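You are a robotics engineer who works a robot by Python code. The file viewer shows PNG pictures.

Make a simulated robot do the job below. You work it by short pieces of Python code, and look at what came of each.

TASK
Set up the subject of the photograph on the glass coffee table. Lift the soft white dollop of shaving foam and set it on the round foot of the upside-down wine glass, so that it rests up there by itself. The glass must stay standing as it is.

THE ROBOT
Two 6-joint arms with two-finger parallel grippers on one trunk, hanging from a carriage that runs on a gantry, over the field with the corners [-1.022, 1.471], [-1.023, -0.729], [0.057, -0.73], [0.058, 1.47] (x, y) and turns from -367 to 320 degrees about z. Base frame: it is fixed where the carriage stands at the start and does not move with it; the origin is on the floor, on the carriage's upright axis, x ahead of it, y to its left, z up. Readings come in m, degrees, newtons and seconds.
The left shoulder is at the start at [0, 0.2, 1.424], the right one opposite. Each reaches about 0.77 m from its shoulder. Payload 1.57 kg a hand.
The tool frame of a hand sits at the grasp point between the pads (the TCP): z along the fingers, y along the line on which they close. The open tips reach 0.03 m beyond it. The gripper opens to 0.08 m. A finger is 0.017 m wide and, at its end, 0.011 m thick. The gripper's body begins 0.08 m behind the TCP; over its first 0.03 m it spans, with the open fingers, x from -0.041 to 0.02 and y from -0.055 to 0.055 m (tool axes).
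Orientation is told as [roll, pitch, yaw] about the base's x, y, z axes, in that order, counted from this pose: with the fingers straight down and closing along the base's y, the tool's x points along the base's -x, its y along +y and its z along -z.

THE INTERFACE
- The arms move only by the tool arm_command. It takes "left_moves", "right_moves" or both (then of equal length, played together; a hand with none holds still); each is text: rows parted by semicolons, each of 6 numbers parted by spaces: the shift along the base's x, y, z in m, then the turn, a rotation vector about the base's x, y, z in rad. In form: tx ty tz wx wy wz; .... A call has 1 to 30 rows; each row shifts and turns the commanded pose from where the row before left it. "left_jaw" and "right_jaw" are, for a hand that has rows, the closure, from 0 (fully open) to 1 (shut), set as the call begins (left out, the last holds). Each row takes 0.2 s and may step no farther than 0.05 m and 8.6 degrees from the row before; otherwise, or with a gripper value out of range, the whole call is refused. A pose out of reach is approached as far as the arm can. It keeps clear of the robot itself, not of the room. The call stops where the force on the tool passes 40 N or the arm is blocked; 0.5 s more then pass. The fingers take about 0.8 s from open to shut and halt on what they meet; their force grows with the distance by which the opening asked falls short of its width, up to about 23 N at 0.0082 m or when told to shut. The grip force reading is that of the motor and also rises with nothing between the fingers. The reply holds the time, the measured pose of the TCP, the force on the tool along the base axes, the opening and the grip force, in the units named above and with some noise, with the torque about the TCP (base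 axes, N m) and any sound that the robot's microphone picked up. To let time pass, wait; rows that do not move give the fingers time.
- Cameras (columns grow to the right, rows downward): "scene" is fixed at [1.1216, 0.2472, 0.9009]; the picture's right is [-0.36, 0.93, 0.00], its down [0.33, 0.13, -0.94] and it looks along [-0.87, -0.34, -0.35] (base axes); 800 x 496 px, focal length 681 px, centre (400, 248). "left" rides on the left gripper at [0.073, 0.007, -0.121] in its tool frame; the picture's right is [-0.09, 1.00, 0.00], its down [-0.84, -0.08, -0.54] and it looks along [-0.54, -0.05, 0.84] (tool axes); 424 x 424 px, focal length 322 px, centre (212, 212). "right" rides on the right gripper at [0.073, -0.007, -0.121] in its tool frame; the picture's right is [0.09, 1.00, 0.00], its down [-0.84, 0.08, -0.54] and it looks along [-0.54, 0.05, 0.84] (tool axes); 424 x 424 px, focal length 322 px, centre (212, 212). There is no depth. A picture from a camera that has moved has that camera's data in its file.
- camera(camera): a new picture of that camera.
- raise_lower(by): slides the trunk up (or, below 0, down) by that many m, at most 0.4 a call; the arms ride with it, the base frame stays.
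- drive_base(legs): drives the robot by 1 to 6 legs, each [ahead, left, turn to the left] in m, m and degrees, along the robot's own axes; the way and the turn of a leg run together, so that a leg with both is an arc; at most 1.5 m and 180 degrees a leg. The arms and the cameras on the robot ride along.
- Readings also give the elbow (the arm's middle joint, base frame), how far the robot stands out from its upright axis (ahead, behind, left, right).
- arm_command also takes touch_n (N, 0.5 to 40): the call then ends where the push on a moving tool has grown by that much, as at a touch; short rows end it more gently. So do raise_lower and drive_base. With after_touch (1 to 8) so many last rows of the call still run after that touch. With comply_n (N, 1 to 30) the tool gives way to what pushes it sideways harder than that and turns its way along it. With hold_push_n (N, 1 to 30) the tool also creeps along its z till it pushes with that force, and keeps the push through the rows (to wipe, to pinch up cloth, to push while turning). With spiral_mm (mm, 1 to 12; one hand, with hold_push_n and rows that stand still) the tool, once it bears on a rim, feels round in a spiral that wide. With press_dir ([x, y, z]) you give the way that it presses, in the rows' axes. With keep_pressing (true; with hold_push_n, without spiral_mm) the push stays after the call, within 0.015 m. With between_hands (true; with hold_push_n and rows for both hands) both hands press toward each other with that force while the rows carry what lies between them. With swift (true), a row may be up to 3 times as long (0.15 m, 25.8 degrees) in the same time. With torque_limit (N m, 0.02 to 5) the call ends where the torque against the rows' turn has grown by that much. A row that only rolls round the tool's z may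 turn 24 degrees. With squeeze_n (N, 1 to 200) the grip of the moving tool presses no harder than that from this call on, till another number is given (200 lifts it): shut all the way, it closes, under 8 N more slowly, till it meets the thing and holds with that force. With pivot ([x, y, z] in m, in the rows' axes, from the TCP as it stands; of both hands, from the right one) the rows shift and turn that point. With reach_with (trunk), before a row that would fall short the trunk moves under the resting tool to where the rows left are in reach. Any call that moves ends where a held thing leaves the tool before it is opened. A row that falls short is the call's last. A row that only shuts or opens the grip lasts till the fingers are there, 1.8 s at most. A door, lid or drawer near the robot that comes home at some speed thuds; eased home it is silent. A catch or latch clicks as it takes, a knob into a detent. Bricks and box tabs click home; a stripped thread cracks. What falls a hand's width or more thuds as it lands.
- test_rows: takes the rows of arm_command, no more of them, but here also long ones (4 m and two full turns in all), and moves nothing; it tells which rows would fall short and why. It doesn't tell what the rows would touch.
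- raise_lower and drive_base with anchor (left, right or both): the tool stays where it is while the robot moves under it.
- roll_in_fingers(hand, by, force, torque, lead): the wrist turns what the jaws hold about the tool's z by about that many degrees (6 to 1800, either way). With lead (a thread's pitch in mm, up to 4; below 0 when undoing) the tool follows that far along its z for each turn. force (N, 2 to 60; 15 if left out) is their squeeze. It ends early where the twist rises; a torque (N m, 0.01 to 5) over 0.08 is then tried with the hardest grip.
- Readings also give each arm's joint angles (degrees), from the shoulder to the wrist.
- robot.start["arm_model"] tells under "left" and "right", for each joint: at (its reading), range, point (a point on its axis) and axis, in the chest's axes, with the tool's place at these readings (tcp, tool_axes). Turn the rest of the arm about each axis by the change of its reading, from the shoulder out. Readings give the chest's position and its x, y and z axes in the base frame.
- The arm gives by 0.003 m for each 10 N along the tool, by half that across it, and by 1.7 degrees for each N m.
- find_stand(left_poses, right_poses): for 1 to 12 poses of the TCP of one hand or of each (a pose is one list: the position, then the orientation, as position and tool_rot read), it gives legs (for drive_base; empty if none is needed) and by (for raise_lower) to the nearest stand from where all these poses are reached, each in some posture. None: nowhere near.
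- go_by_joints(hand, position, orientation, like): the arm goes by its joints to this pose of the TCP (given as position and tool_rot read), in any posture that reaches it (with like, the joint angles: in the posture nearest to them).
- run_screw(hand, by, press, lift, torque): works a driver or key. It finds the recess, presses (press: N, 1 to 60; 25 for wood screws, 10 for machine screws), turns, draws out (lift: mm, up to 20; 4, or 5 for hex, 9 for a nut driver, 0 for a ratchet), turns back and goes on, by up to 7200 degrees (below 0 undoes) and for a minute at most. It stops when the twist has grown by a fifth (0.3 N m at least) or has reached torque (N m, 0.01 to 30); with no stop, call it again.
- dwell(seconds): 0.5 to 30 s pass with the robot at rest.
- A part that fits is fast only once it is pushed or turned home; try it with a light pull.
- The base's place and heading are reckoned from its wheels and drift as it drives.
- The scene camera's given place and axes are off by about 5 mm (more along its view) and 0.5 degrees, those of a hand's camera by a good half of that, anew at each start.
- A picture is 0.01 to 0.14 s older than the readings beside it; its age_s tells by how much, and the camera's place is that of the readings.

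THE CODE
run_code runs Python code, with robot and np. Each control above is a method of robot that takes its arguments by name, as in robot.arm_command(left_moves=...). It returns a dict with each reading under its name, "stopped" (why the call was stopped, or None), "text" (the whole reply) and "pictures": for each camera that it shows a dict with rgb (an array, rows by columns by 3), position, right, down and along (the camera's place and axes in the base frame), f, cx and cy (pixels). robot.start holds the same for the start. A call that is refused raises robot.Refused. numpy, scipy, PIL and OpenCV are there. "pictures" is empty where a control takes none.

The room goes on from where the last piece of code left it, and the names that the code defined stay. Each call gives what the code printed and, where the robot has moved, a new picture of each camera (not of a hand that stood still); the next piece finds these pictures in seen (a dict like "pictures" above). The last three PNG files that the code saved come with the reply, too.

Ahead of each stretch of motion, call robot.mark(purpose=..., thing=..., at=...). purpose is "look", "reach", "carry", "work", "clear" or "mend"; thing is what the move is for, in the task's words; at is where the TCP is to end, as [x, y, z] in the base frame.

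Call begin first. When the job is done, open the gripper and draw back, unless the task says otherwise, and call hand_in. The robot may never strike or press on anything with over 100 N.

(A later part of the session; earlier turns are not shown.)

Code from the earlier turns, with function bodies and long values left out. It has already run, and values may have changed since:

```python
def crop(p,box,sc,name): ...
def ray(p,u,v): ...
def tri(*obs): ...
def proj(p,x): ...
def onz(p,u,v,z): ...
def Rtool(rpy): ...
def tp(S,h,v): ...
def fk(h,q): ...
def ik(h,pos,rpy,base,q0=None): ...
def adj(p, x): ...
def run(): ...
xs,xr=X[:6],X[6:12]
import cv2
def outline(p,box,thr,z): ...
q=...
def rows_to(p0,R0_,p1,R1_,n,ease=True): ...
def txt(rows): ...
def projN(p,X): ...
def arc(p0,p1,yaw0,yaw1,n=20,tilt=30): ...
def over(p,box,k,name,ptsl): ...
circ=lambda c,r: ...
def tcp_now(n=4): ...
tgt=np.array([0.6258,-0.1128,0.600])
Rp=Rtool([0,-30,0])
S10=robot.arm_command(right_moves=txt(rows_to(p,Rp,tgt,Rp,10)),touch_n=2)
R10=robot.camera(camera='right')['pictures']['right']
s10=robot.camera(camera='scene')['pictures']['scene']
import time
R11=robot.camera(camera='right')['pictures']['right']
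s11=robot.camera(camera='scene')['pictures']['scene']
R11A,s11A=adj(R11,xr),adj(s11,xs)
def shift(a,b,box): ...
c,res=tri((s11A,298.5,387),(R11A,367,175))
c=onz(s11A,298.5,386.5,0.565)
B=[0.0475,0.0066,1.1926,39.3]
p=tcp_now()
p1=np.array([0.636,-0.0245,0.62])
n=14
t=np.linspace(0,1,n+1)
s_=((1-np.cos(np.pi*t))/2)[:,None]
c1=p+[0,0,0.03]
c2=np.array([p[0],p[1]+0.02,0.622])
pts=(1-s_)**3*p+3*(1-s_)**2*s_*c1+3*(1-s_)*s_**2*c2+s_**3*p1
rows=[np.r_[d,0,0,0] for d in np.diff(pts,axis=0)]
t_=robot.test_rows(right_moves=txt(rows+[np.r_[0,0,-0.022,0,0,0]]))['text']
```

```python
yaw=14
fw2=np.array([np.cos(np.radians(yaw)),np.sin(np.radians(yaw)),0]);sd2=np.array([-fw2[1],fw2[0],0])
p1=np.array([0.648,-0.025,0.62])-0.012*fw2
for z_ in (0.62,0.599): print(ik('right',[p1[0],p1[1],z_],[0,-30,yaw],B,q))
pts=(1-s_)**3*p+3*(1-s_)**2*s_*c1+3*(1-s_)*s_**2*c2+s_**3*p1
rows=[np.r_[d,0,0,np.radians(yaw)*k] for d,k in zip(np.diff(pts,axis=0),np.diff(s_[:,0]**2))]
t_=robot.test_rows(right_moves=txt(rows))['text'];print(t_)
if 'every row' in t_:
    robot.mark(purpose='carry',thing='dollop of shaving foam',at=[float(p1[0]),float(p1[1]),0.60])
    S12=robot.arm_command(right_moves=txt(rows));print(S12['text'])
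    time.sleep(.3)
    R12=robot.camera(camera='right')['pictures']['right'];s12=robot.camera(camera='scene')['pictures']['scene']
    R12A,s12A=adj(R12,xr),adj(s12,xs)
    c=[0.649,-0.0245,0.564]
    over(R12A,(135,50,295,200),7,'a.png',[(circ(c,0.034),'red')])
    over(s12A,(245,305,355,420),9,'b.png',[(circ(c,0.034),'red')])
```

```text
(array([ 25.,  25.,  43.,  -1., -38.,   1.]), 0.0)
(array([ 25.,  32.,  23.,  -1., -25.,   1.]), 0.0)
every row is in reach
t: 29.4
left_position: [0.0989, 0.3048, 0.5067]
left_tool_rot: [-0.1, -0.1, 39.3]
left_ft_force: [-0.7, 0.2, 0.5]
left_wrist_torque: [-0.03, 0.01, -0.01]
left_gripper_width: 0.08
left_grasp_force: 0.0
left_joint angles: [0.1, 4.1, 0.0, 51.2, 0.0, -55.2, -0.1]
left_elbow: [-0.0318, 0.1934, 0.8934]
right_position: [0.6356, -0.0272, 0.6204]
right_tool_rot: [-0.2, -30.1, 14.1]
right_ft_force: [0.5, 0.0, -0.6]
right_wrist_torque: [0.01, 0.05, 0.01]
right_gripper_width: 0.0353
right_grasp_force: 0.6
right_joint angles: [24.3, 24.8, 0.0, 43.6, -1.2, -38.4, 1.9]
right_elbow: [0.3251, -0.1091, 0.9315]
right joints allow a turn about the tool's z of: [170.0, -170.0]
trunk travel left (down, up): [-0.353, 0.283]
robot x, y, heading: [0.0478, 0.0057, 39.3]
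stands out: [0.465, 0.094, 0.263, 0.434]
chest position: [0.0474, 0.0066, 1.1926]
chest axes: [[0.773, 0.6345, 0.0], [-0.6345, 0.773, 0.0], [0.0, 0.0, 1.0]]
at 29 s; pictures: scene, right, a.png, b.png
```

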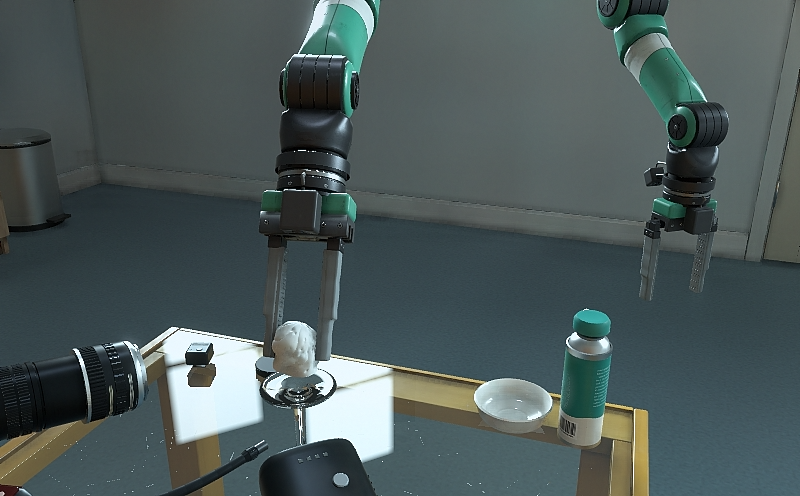

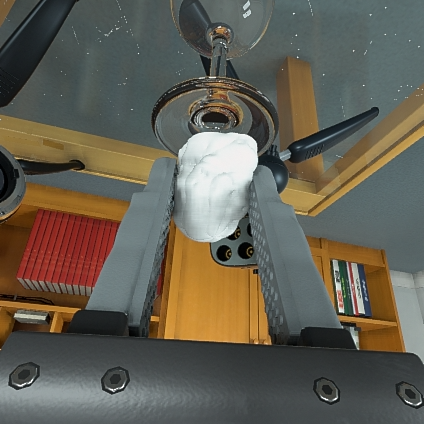

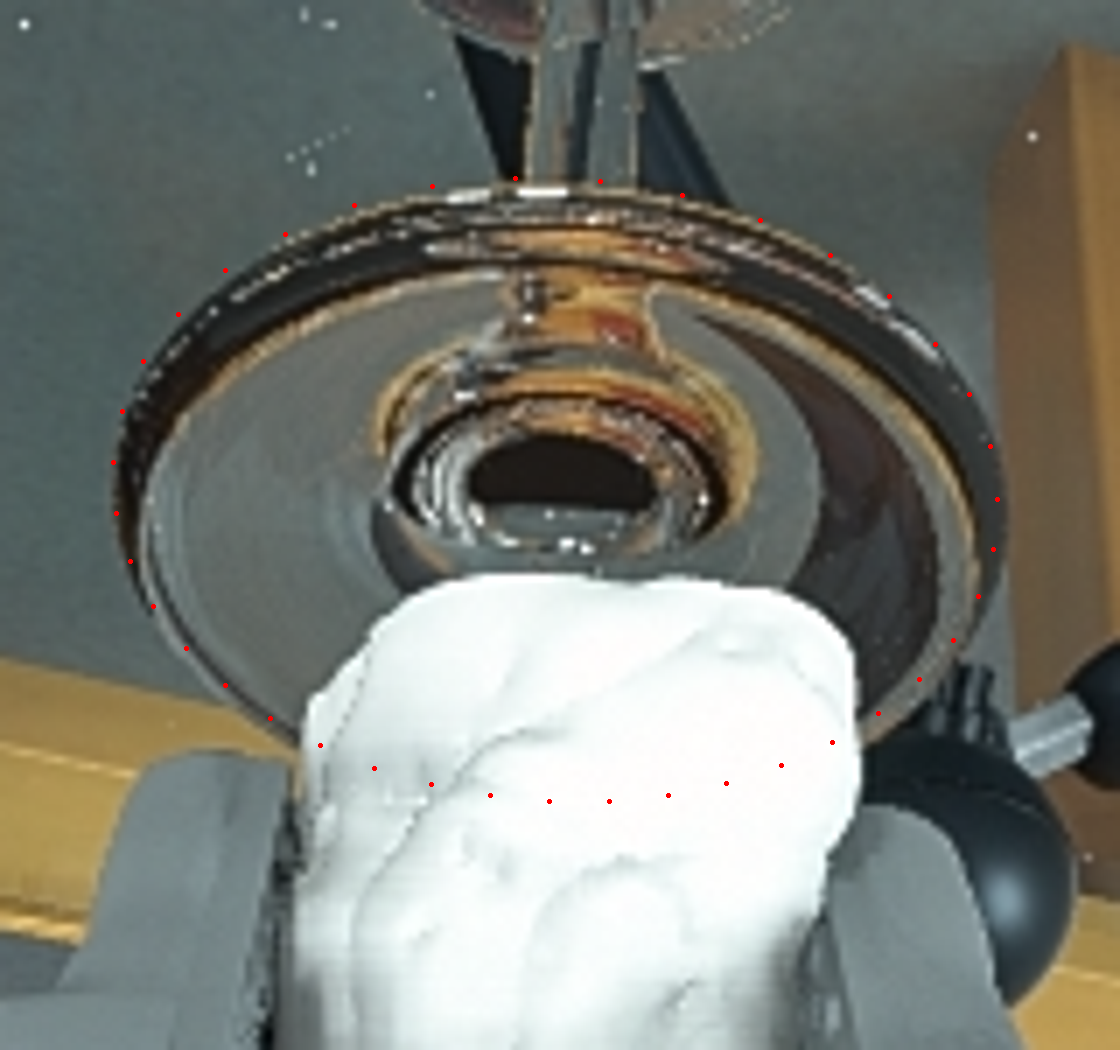

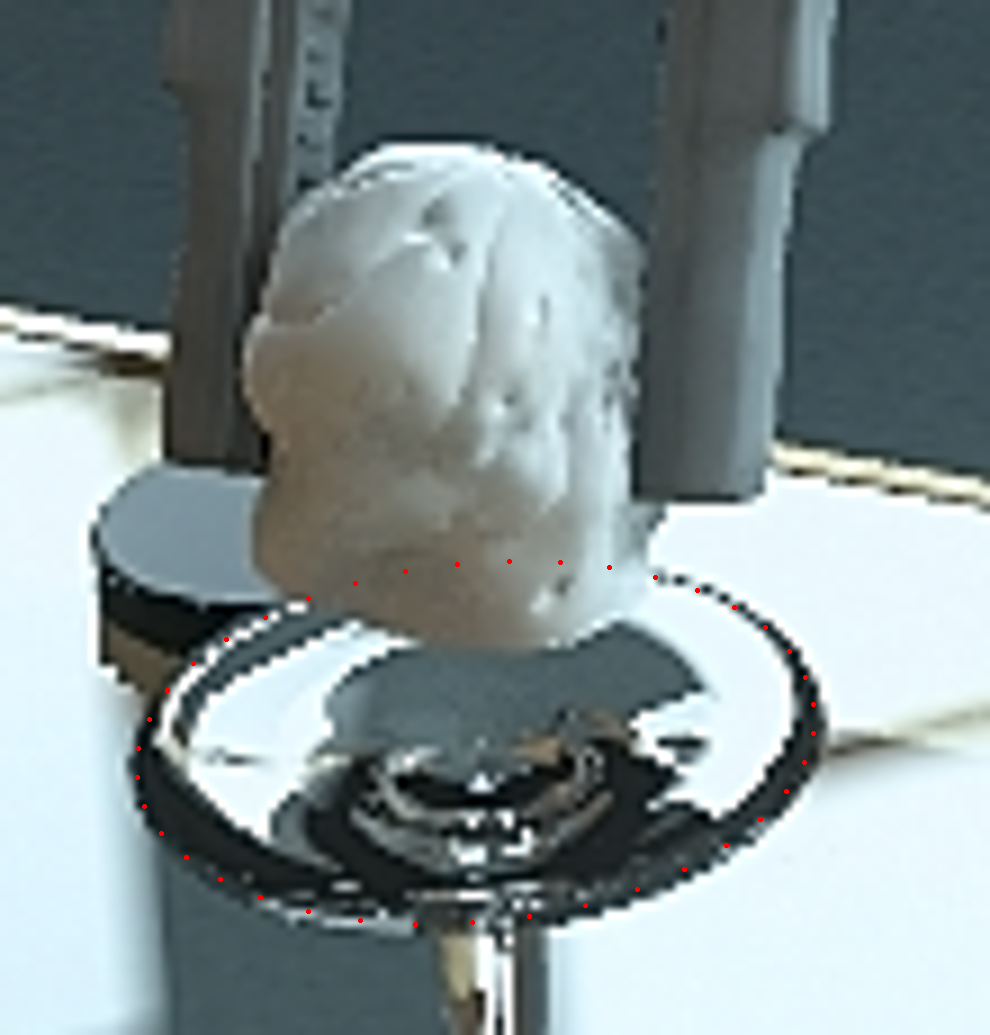

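```python
Rp=Rtool([0,-30,yaw])
def tcp_now(n=2):
    return np.mean([robot.camera(camera='right')['pictures']['right']['position']-Rp@np.array([0.073,-0.007,-0.121]) for i in range(n)],0)
p=tcp_now();print(p)
tgt=np.array([0.6375,-0.0265,0.5995])
rows=rows_to(p,Rp,tgt,Rp,8)
t_=robot.test_rows(right_moves=txt(rows))['text'];print(t_)
robot.mark(purpose='carry',thing='dollop of shaving foam',at=tgt.tolist())
if 'every row' in t_: S13=robot.arm_command(right_moves=txt(rows),touch_n=2)
else: S13=robot.raise_lower(by=float(0.6005-p[2]),touch_n=2)
print(S13['text'])
time.sleep(.3)
R13=robot.camera(camera='right')['pictures']['right'];s13=robot.camera(camera='scene')['pictures']['scene']
crop(R13,(120,90,310,260),6,'a.png');crop(s13,(245,315,355,430),9,'b.png');print(tcp_now())
```

```text
[ 0.63585139 -0.02667739  0.62021093]
every row is in reach
t: 31.4
left_position: [0.0991, 0.3048, 0.5067]
left_tool_rot: [-0.1, -0.1, 39.3]
left_ft_force: [0.1, 0.2, -0.1]
left_wrist_torque: [0.0, 0.01, 0.02]
left_gripper_width: 0.08
left_grasp_force: 0.0
left_joint angles: [0.1, 4.1, 0.0, 51.2, 0.0, -55.2, -0.1]
left_elbow: [-0.0318, 0.1934, 0.8934]
right_position: [0.6389, -0.0267, 0.5998]
right_tool_rot: [-0.2, -30.2, 14.1]
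right_ft_force: [0.8, 0.6, 0.1]
right_wrist_torque: [-0.02, 0.0, 0.0]
right_gripper_width: 0.0353
right_grasp_force: 0.2
right_joint angles: [24.2, 34.0, 0.0, 19.3, -2.0, -23.2, 2.7]
right_elbow: [0.3669, -0.0977, 0.96]
right joints allow a turn about the tool's z of: [170.0, -170.0]
trunk travel left (down, up): [-0.353, 0.283]
robot x, y, heading: [0.0478, 0.0057, 39.3]
stands out: [0.467, 0.094, 0.263, 0.435]
chest position: [0.0475, 0.0066, 1.1926]
chest axes: [[0.773, 0.6345, 0.0001], [-0.6345, 0.773, 0.0], [-0.0001, 0.0, 1.0]]
[ 0.63775139 -0.02717739  0.59981093]
at 31 s; pictures: scene, right, a.png, b.png
```

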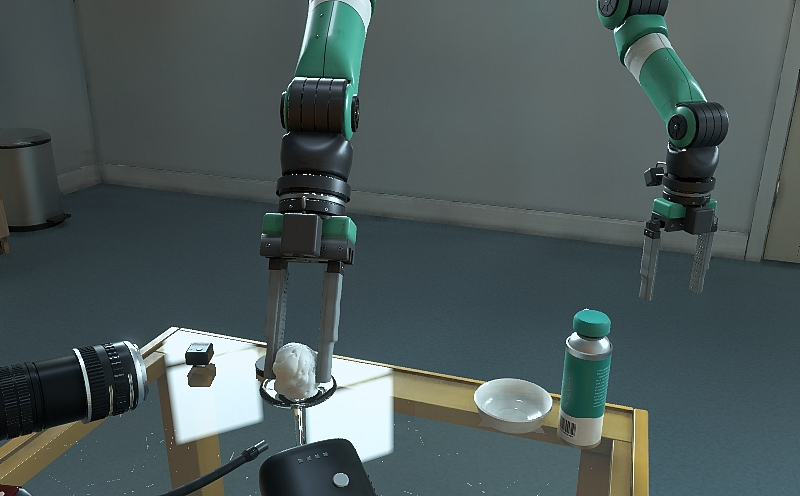

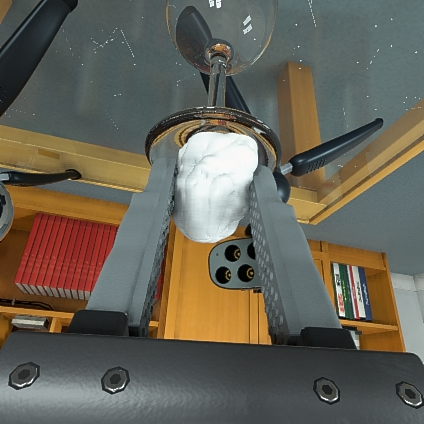

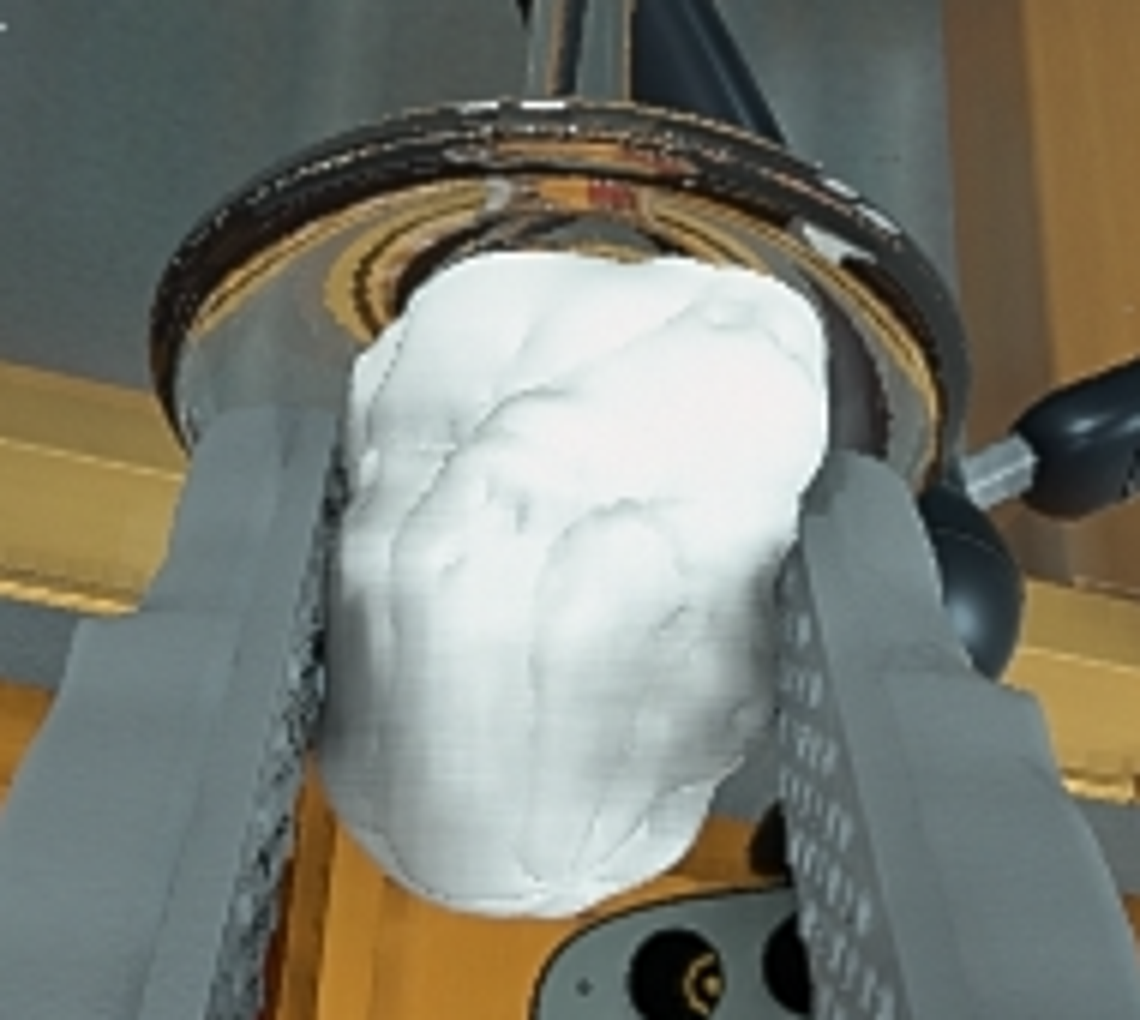

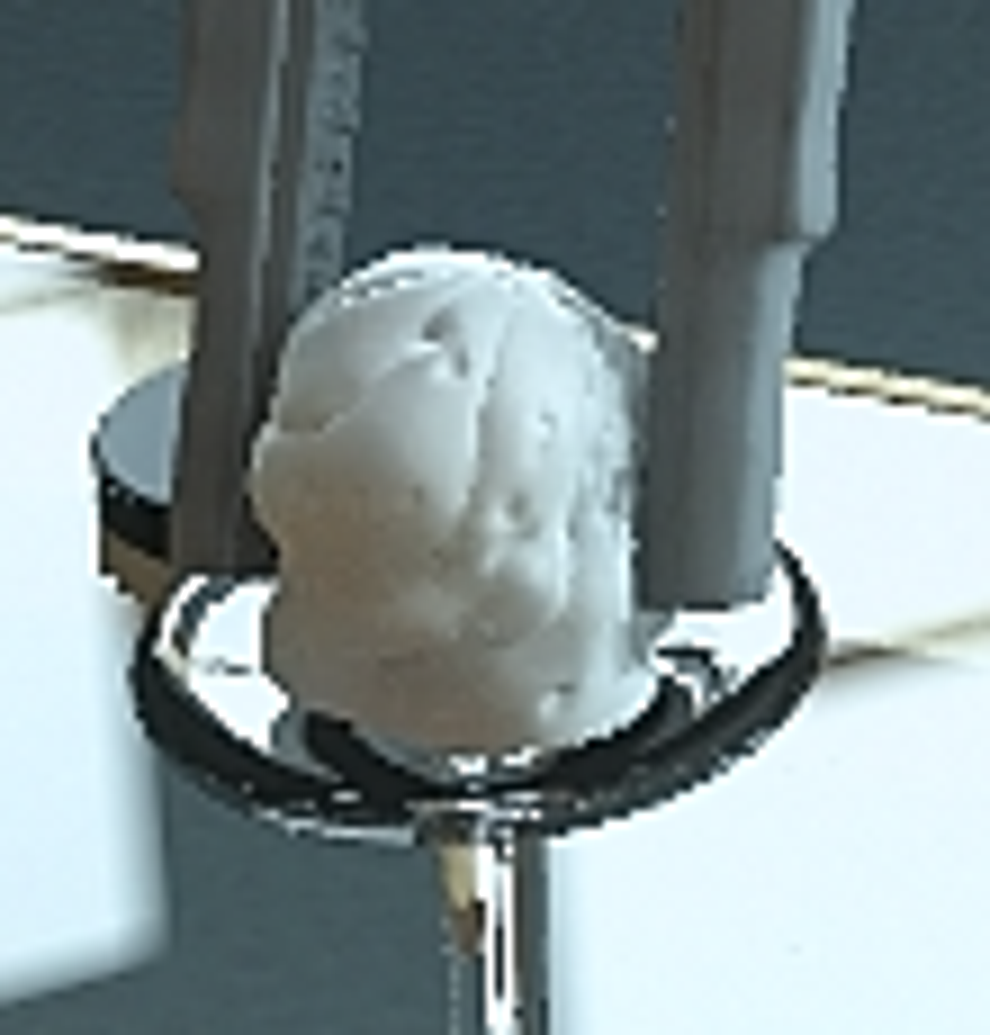

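```python
robot.mark(purpose='clear',thing='dollop of shaving foam',at=tgt.tolist())
S14=robot.arm_command(right_moves='0 0 0 0 0 0',right_jaw=0.0)
print(S14['text'])
time.sleep(.3)
R14=robot.camera(camera='right')['pictures']['right'];s14=robot.camera(camera='scene')['pictures']['scene']
crop(R14,(110,90,320,260),5,'a.png');crop(s14,(235,315,365,430),8,'b.png')
```

```text
t: 32.2
left_position: [0.099, 0.3048, 0.5067]
left_tool_rot: [-0.1, -0.1, 39.3]
left_ft_force: [-0.2, 0.9, -1.0]
left_mean force: [0.06, 0.01, 0.09]
left_wrist_torque: [0.01, 0.01, 0.03]
left_gripper_width: 0.08
left_grasp_force: 0.1
left_joint angles: [0.1, 4.1, 0.0, 51.2, 0.0, -55.2, -0.1]
left_elbow: [-0.0318, 0.1934, 0.8934]
right_position: [0.6388, -0.0267, 0.5997]
right_tool_rot: [-0.2, -30.2, 14.1]
right_ft_force: [-0.2, -0.6, -0.1]
right_mean force: [0.11, -0.03, -0.19]
right_wrist_torque: [-0.04, -0.01, 0.01]
right_gripper_width: 0.0798
right_grasp_force: 0.1
right_joint angles: [24.2, 34.1, 0.0, 19.2, -2.0, -23.1, 2.7]
right_elbow: [0.3662, -0.0979, 0.9624]
right joints allow a turn about the tool's z of: [170.0, -170.0]
trunk travel left (down, up): [-0.353, 0.283]
robot x, y, heading: [0.0478, 0.0057, 39.3]
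stands out: [0.477, 0.094, 0.263, 0.455]
chest position: [0.0474, 0.0066, 1.1926]
chest axes: [[0.773, 0.6345, 0.0], [-0.6345, 0.773, 0.0], [0.0, 0.0, 1.0]]
at 32 s; pictures: scene, right, a.png, b.png
```

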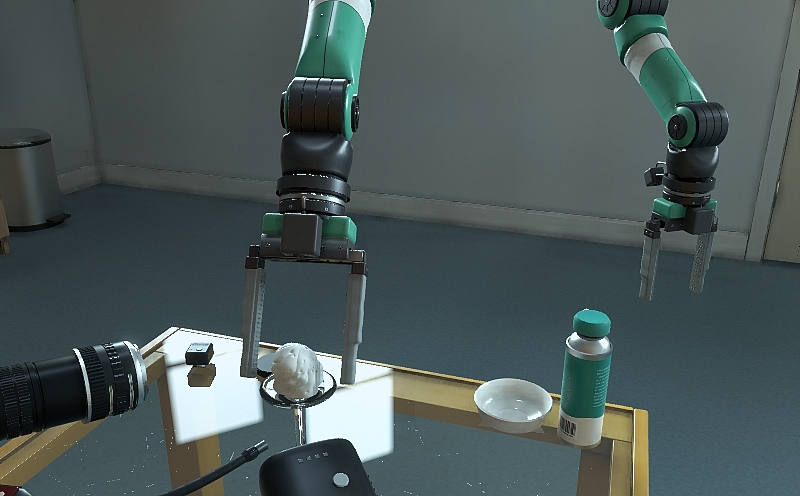

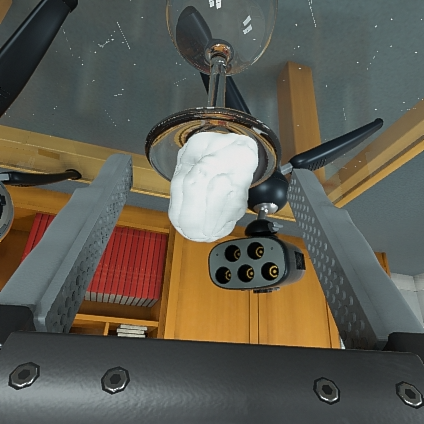

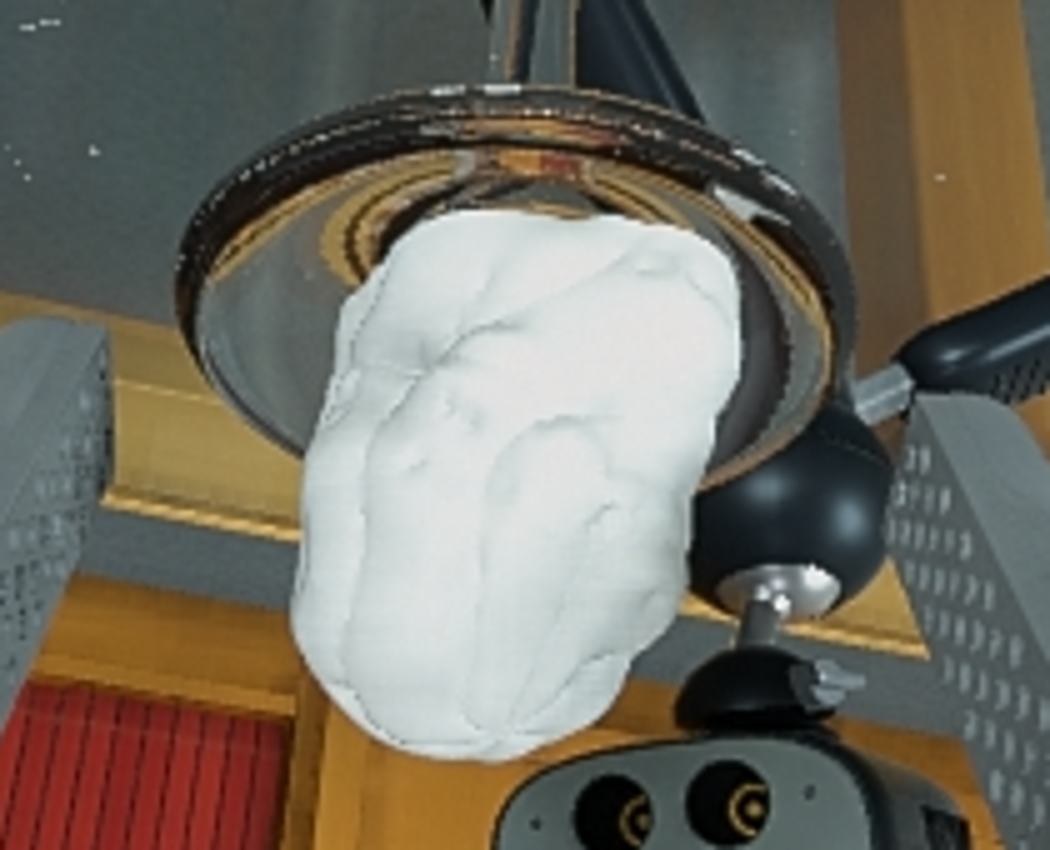

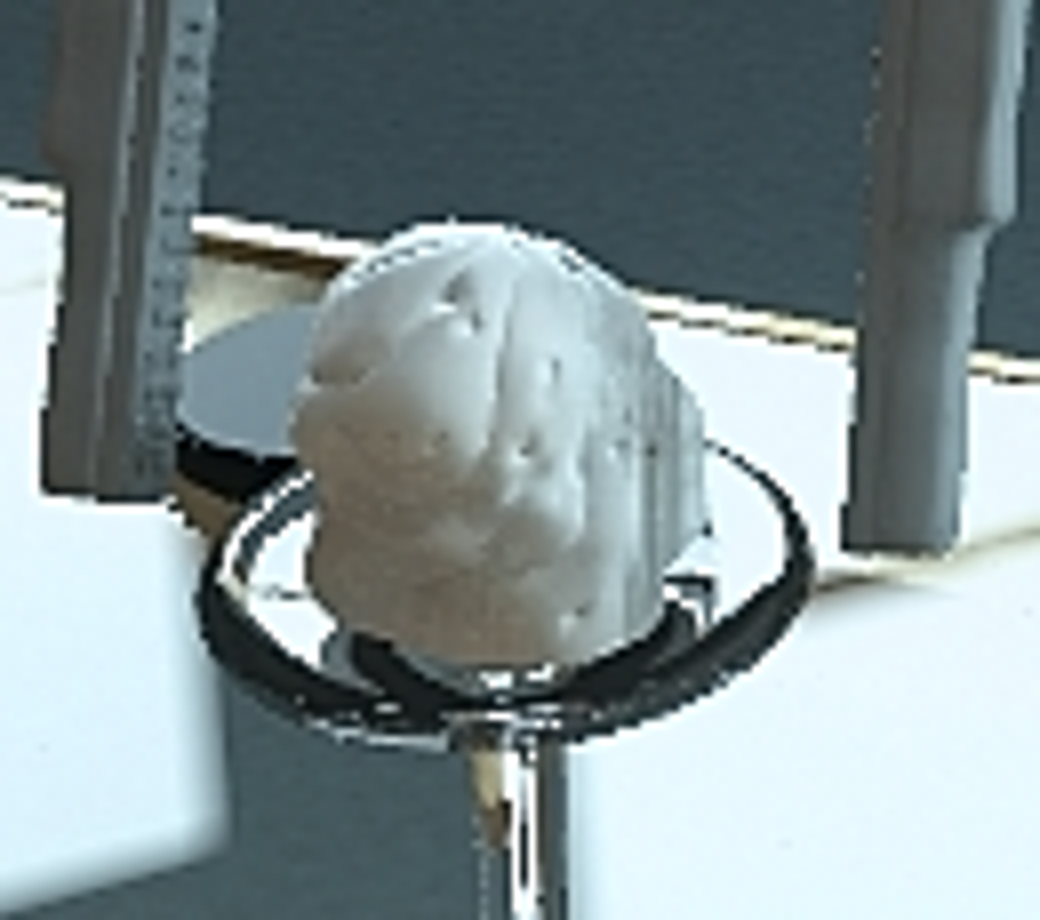

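```python
p=np.array(S14['right_position']);p1=p-0.13*fw2+[0,0,0.04]
pts,yw,rows=arc(p,p1,yaw,yaw,n=10)
t_=robot.test_rows(right_moves=txt(rows))['text'];print(t_)
if 'every row' not in t_:
    p1[2]-=0.012;pts,yw,rows=arc(p,p1,yaw,yaw,n=10);t_=robot.test_rows(right_moves=txt(rows))['text'];print(t_)
if 'every row' in t_:
    robot.mark(purpose='clear',thing='dollop of shaving foam',at=p1.tolist())
    S15=robot.arm_command(right_moves=txt(rows));print(S15['text'])
    time.sleep(1.5)
    R15=robot.camera(camera='right')['pictures']['right'];s15=robot.camera(camera='scene')['pictures']['scene']
    print('foam shift px',shift(s14,s15,(272,345,325,405)))
    crop(R15,(130,130,300,300),5,'a.png');crop(s15,(235,325,365,450),8,'b.png')
```

```text
every row is in reach
t: 34.6
left_position: [0.099, 0.3048, 0.5067]
left_tool_rot: [-0.1, -0.1, 39.3]
left_ft_force: [-0.4, 0.3, 0.1]
left_wrist_torque: [-0.02, 0.02, 0.02]
left_gripper_width: 0.08
left_grasp_force: 0.0
left_joint angles: [0.1, 4.1, 0.0, 51.1, 0.0, -55.2, -0.1]
left_elbow: [-0.0366, 0.1948, 0.8926]
right_position: [0.5122, -0.0586, 0.6375]
right_tool_rot: [-0.3, -30.2, 14.1]
right_ft_force: [-0.3, -0.7, 0.1]
right_wrist_torque: [-0.02, -0.01, 0.01]
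right_gripper_width: 0.0798
right_grasp_force: 0.1
right_joint angles: [23.6, -5.3, 0.0, 90.0, -1.4, -54.5, 2.3]
right_elbow: [0.1781, -0.1478, 0.8868]
right joints allow a turn about the tool's z of: [170.0, -170.0]
trunk travel left (down, up): [-0.353, 0.283]
robot x, y, heading: [0.0478, 0.0057, 39.3]
stands out: [0.36, 0.094, 0.263, 0.399]
chest position: [0.0474, 0.0066, 1.1926]
chest axes: [[0.773, 0.6345, 0.0], [-0.6345, 0.773, 0.0], [0.0, 0.0, 1.0]]
foam shift px ((-0.049756790680397955, 0.13956494769747607), 0.8797184640978589)
at 35 s; pictures: scene, right, a.png, b.png
```

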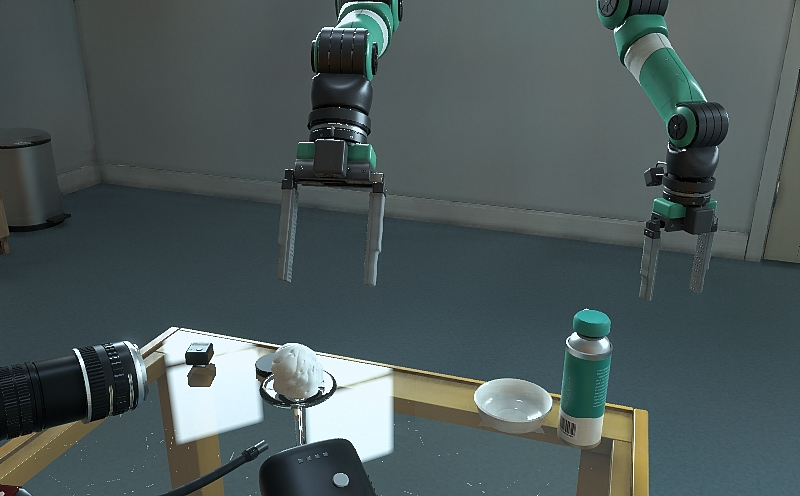

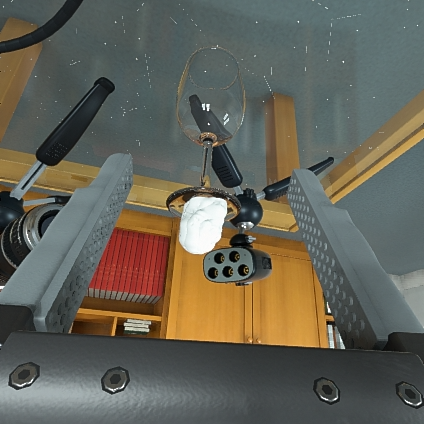

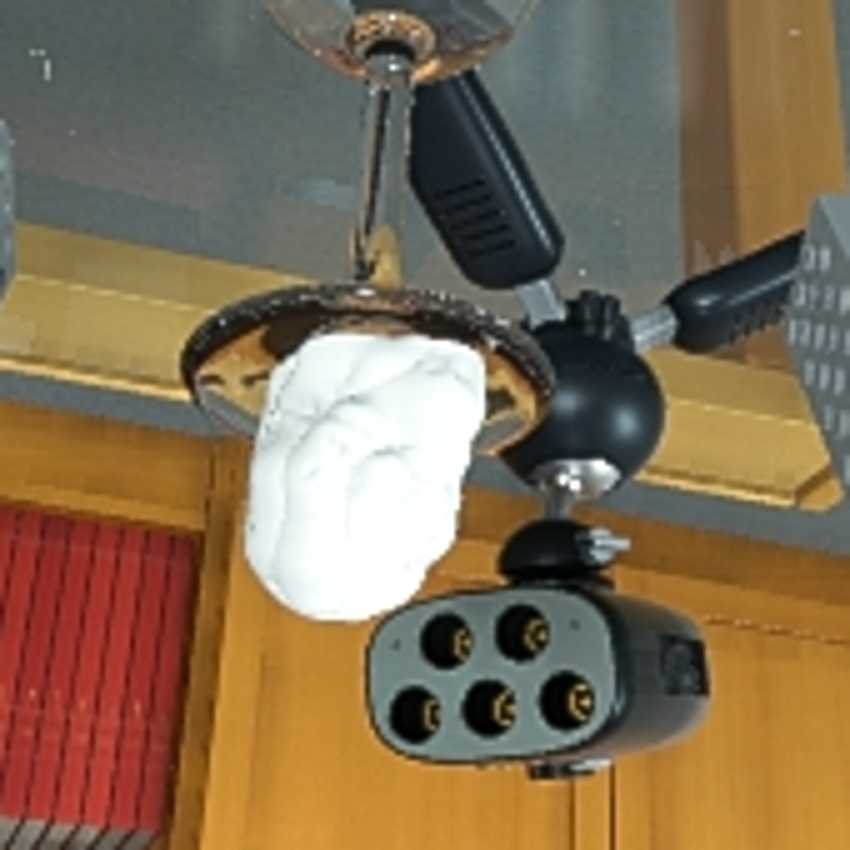

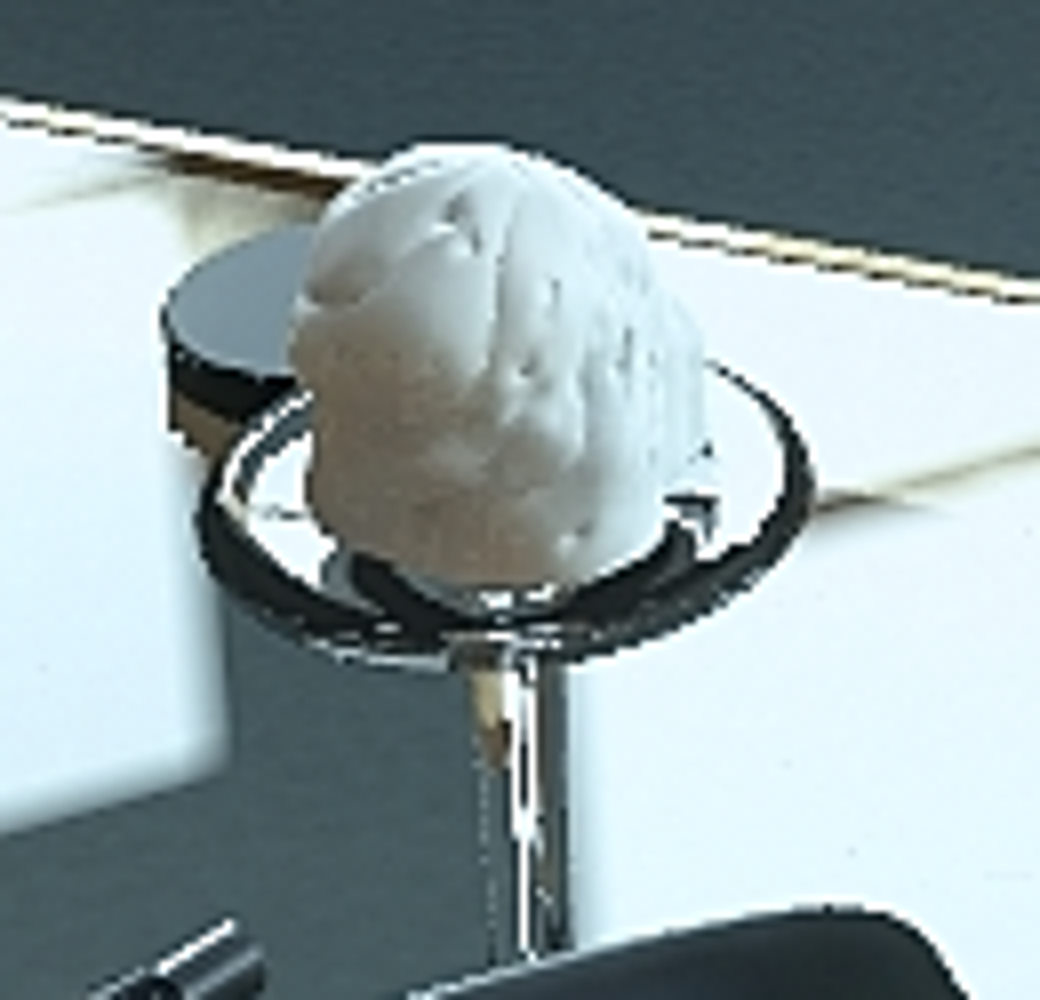

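Request:
hand_in()

```text
Handed in.
```

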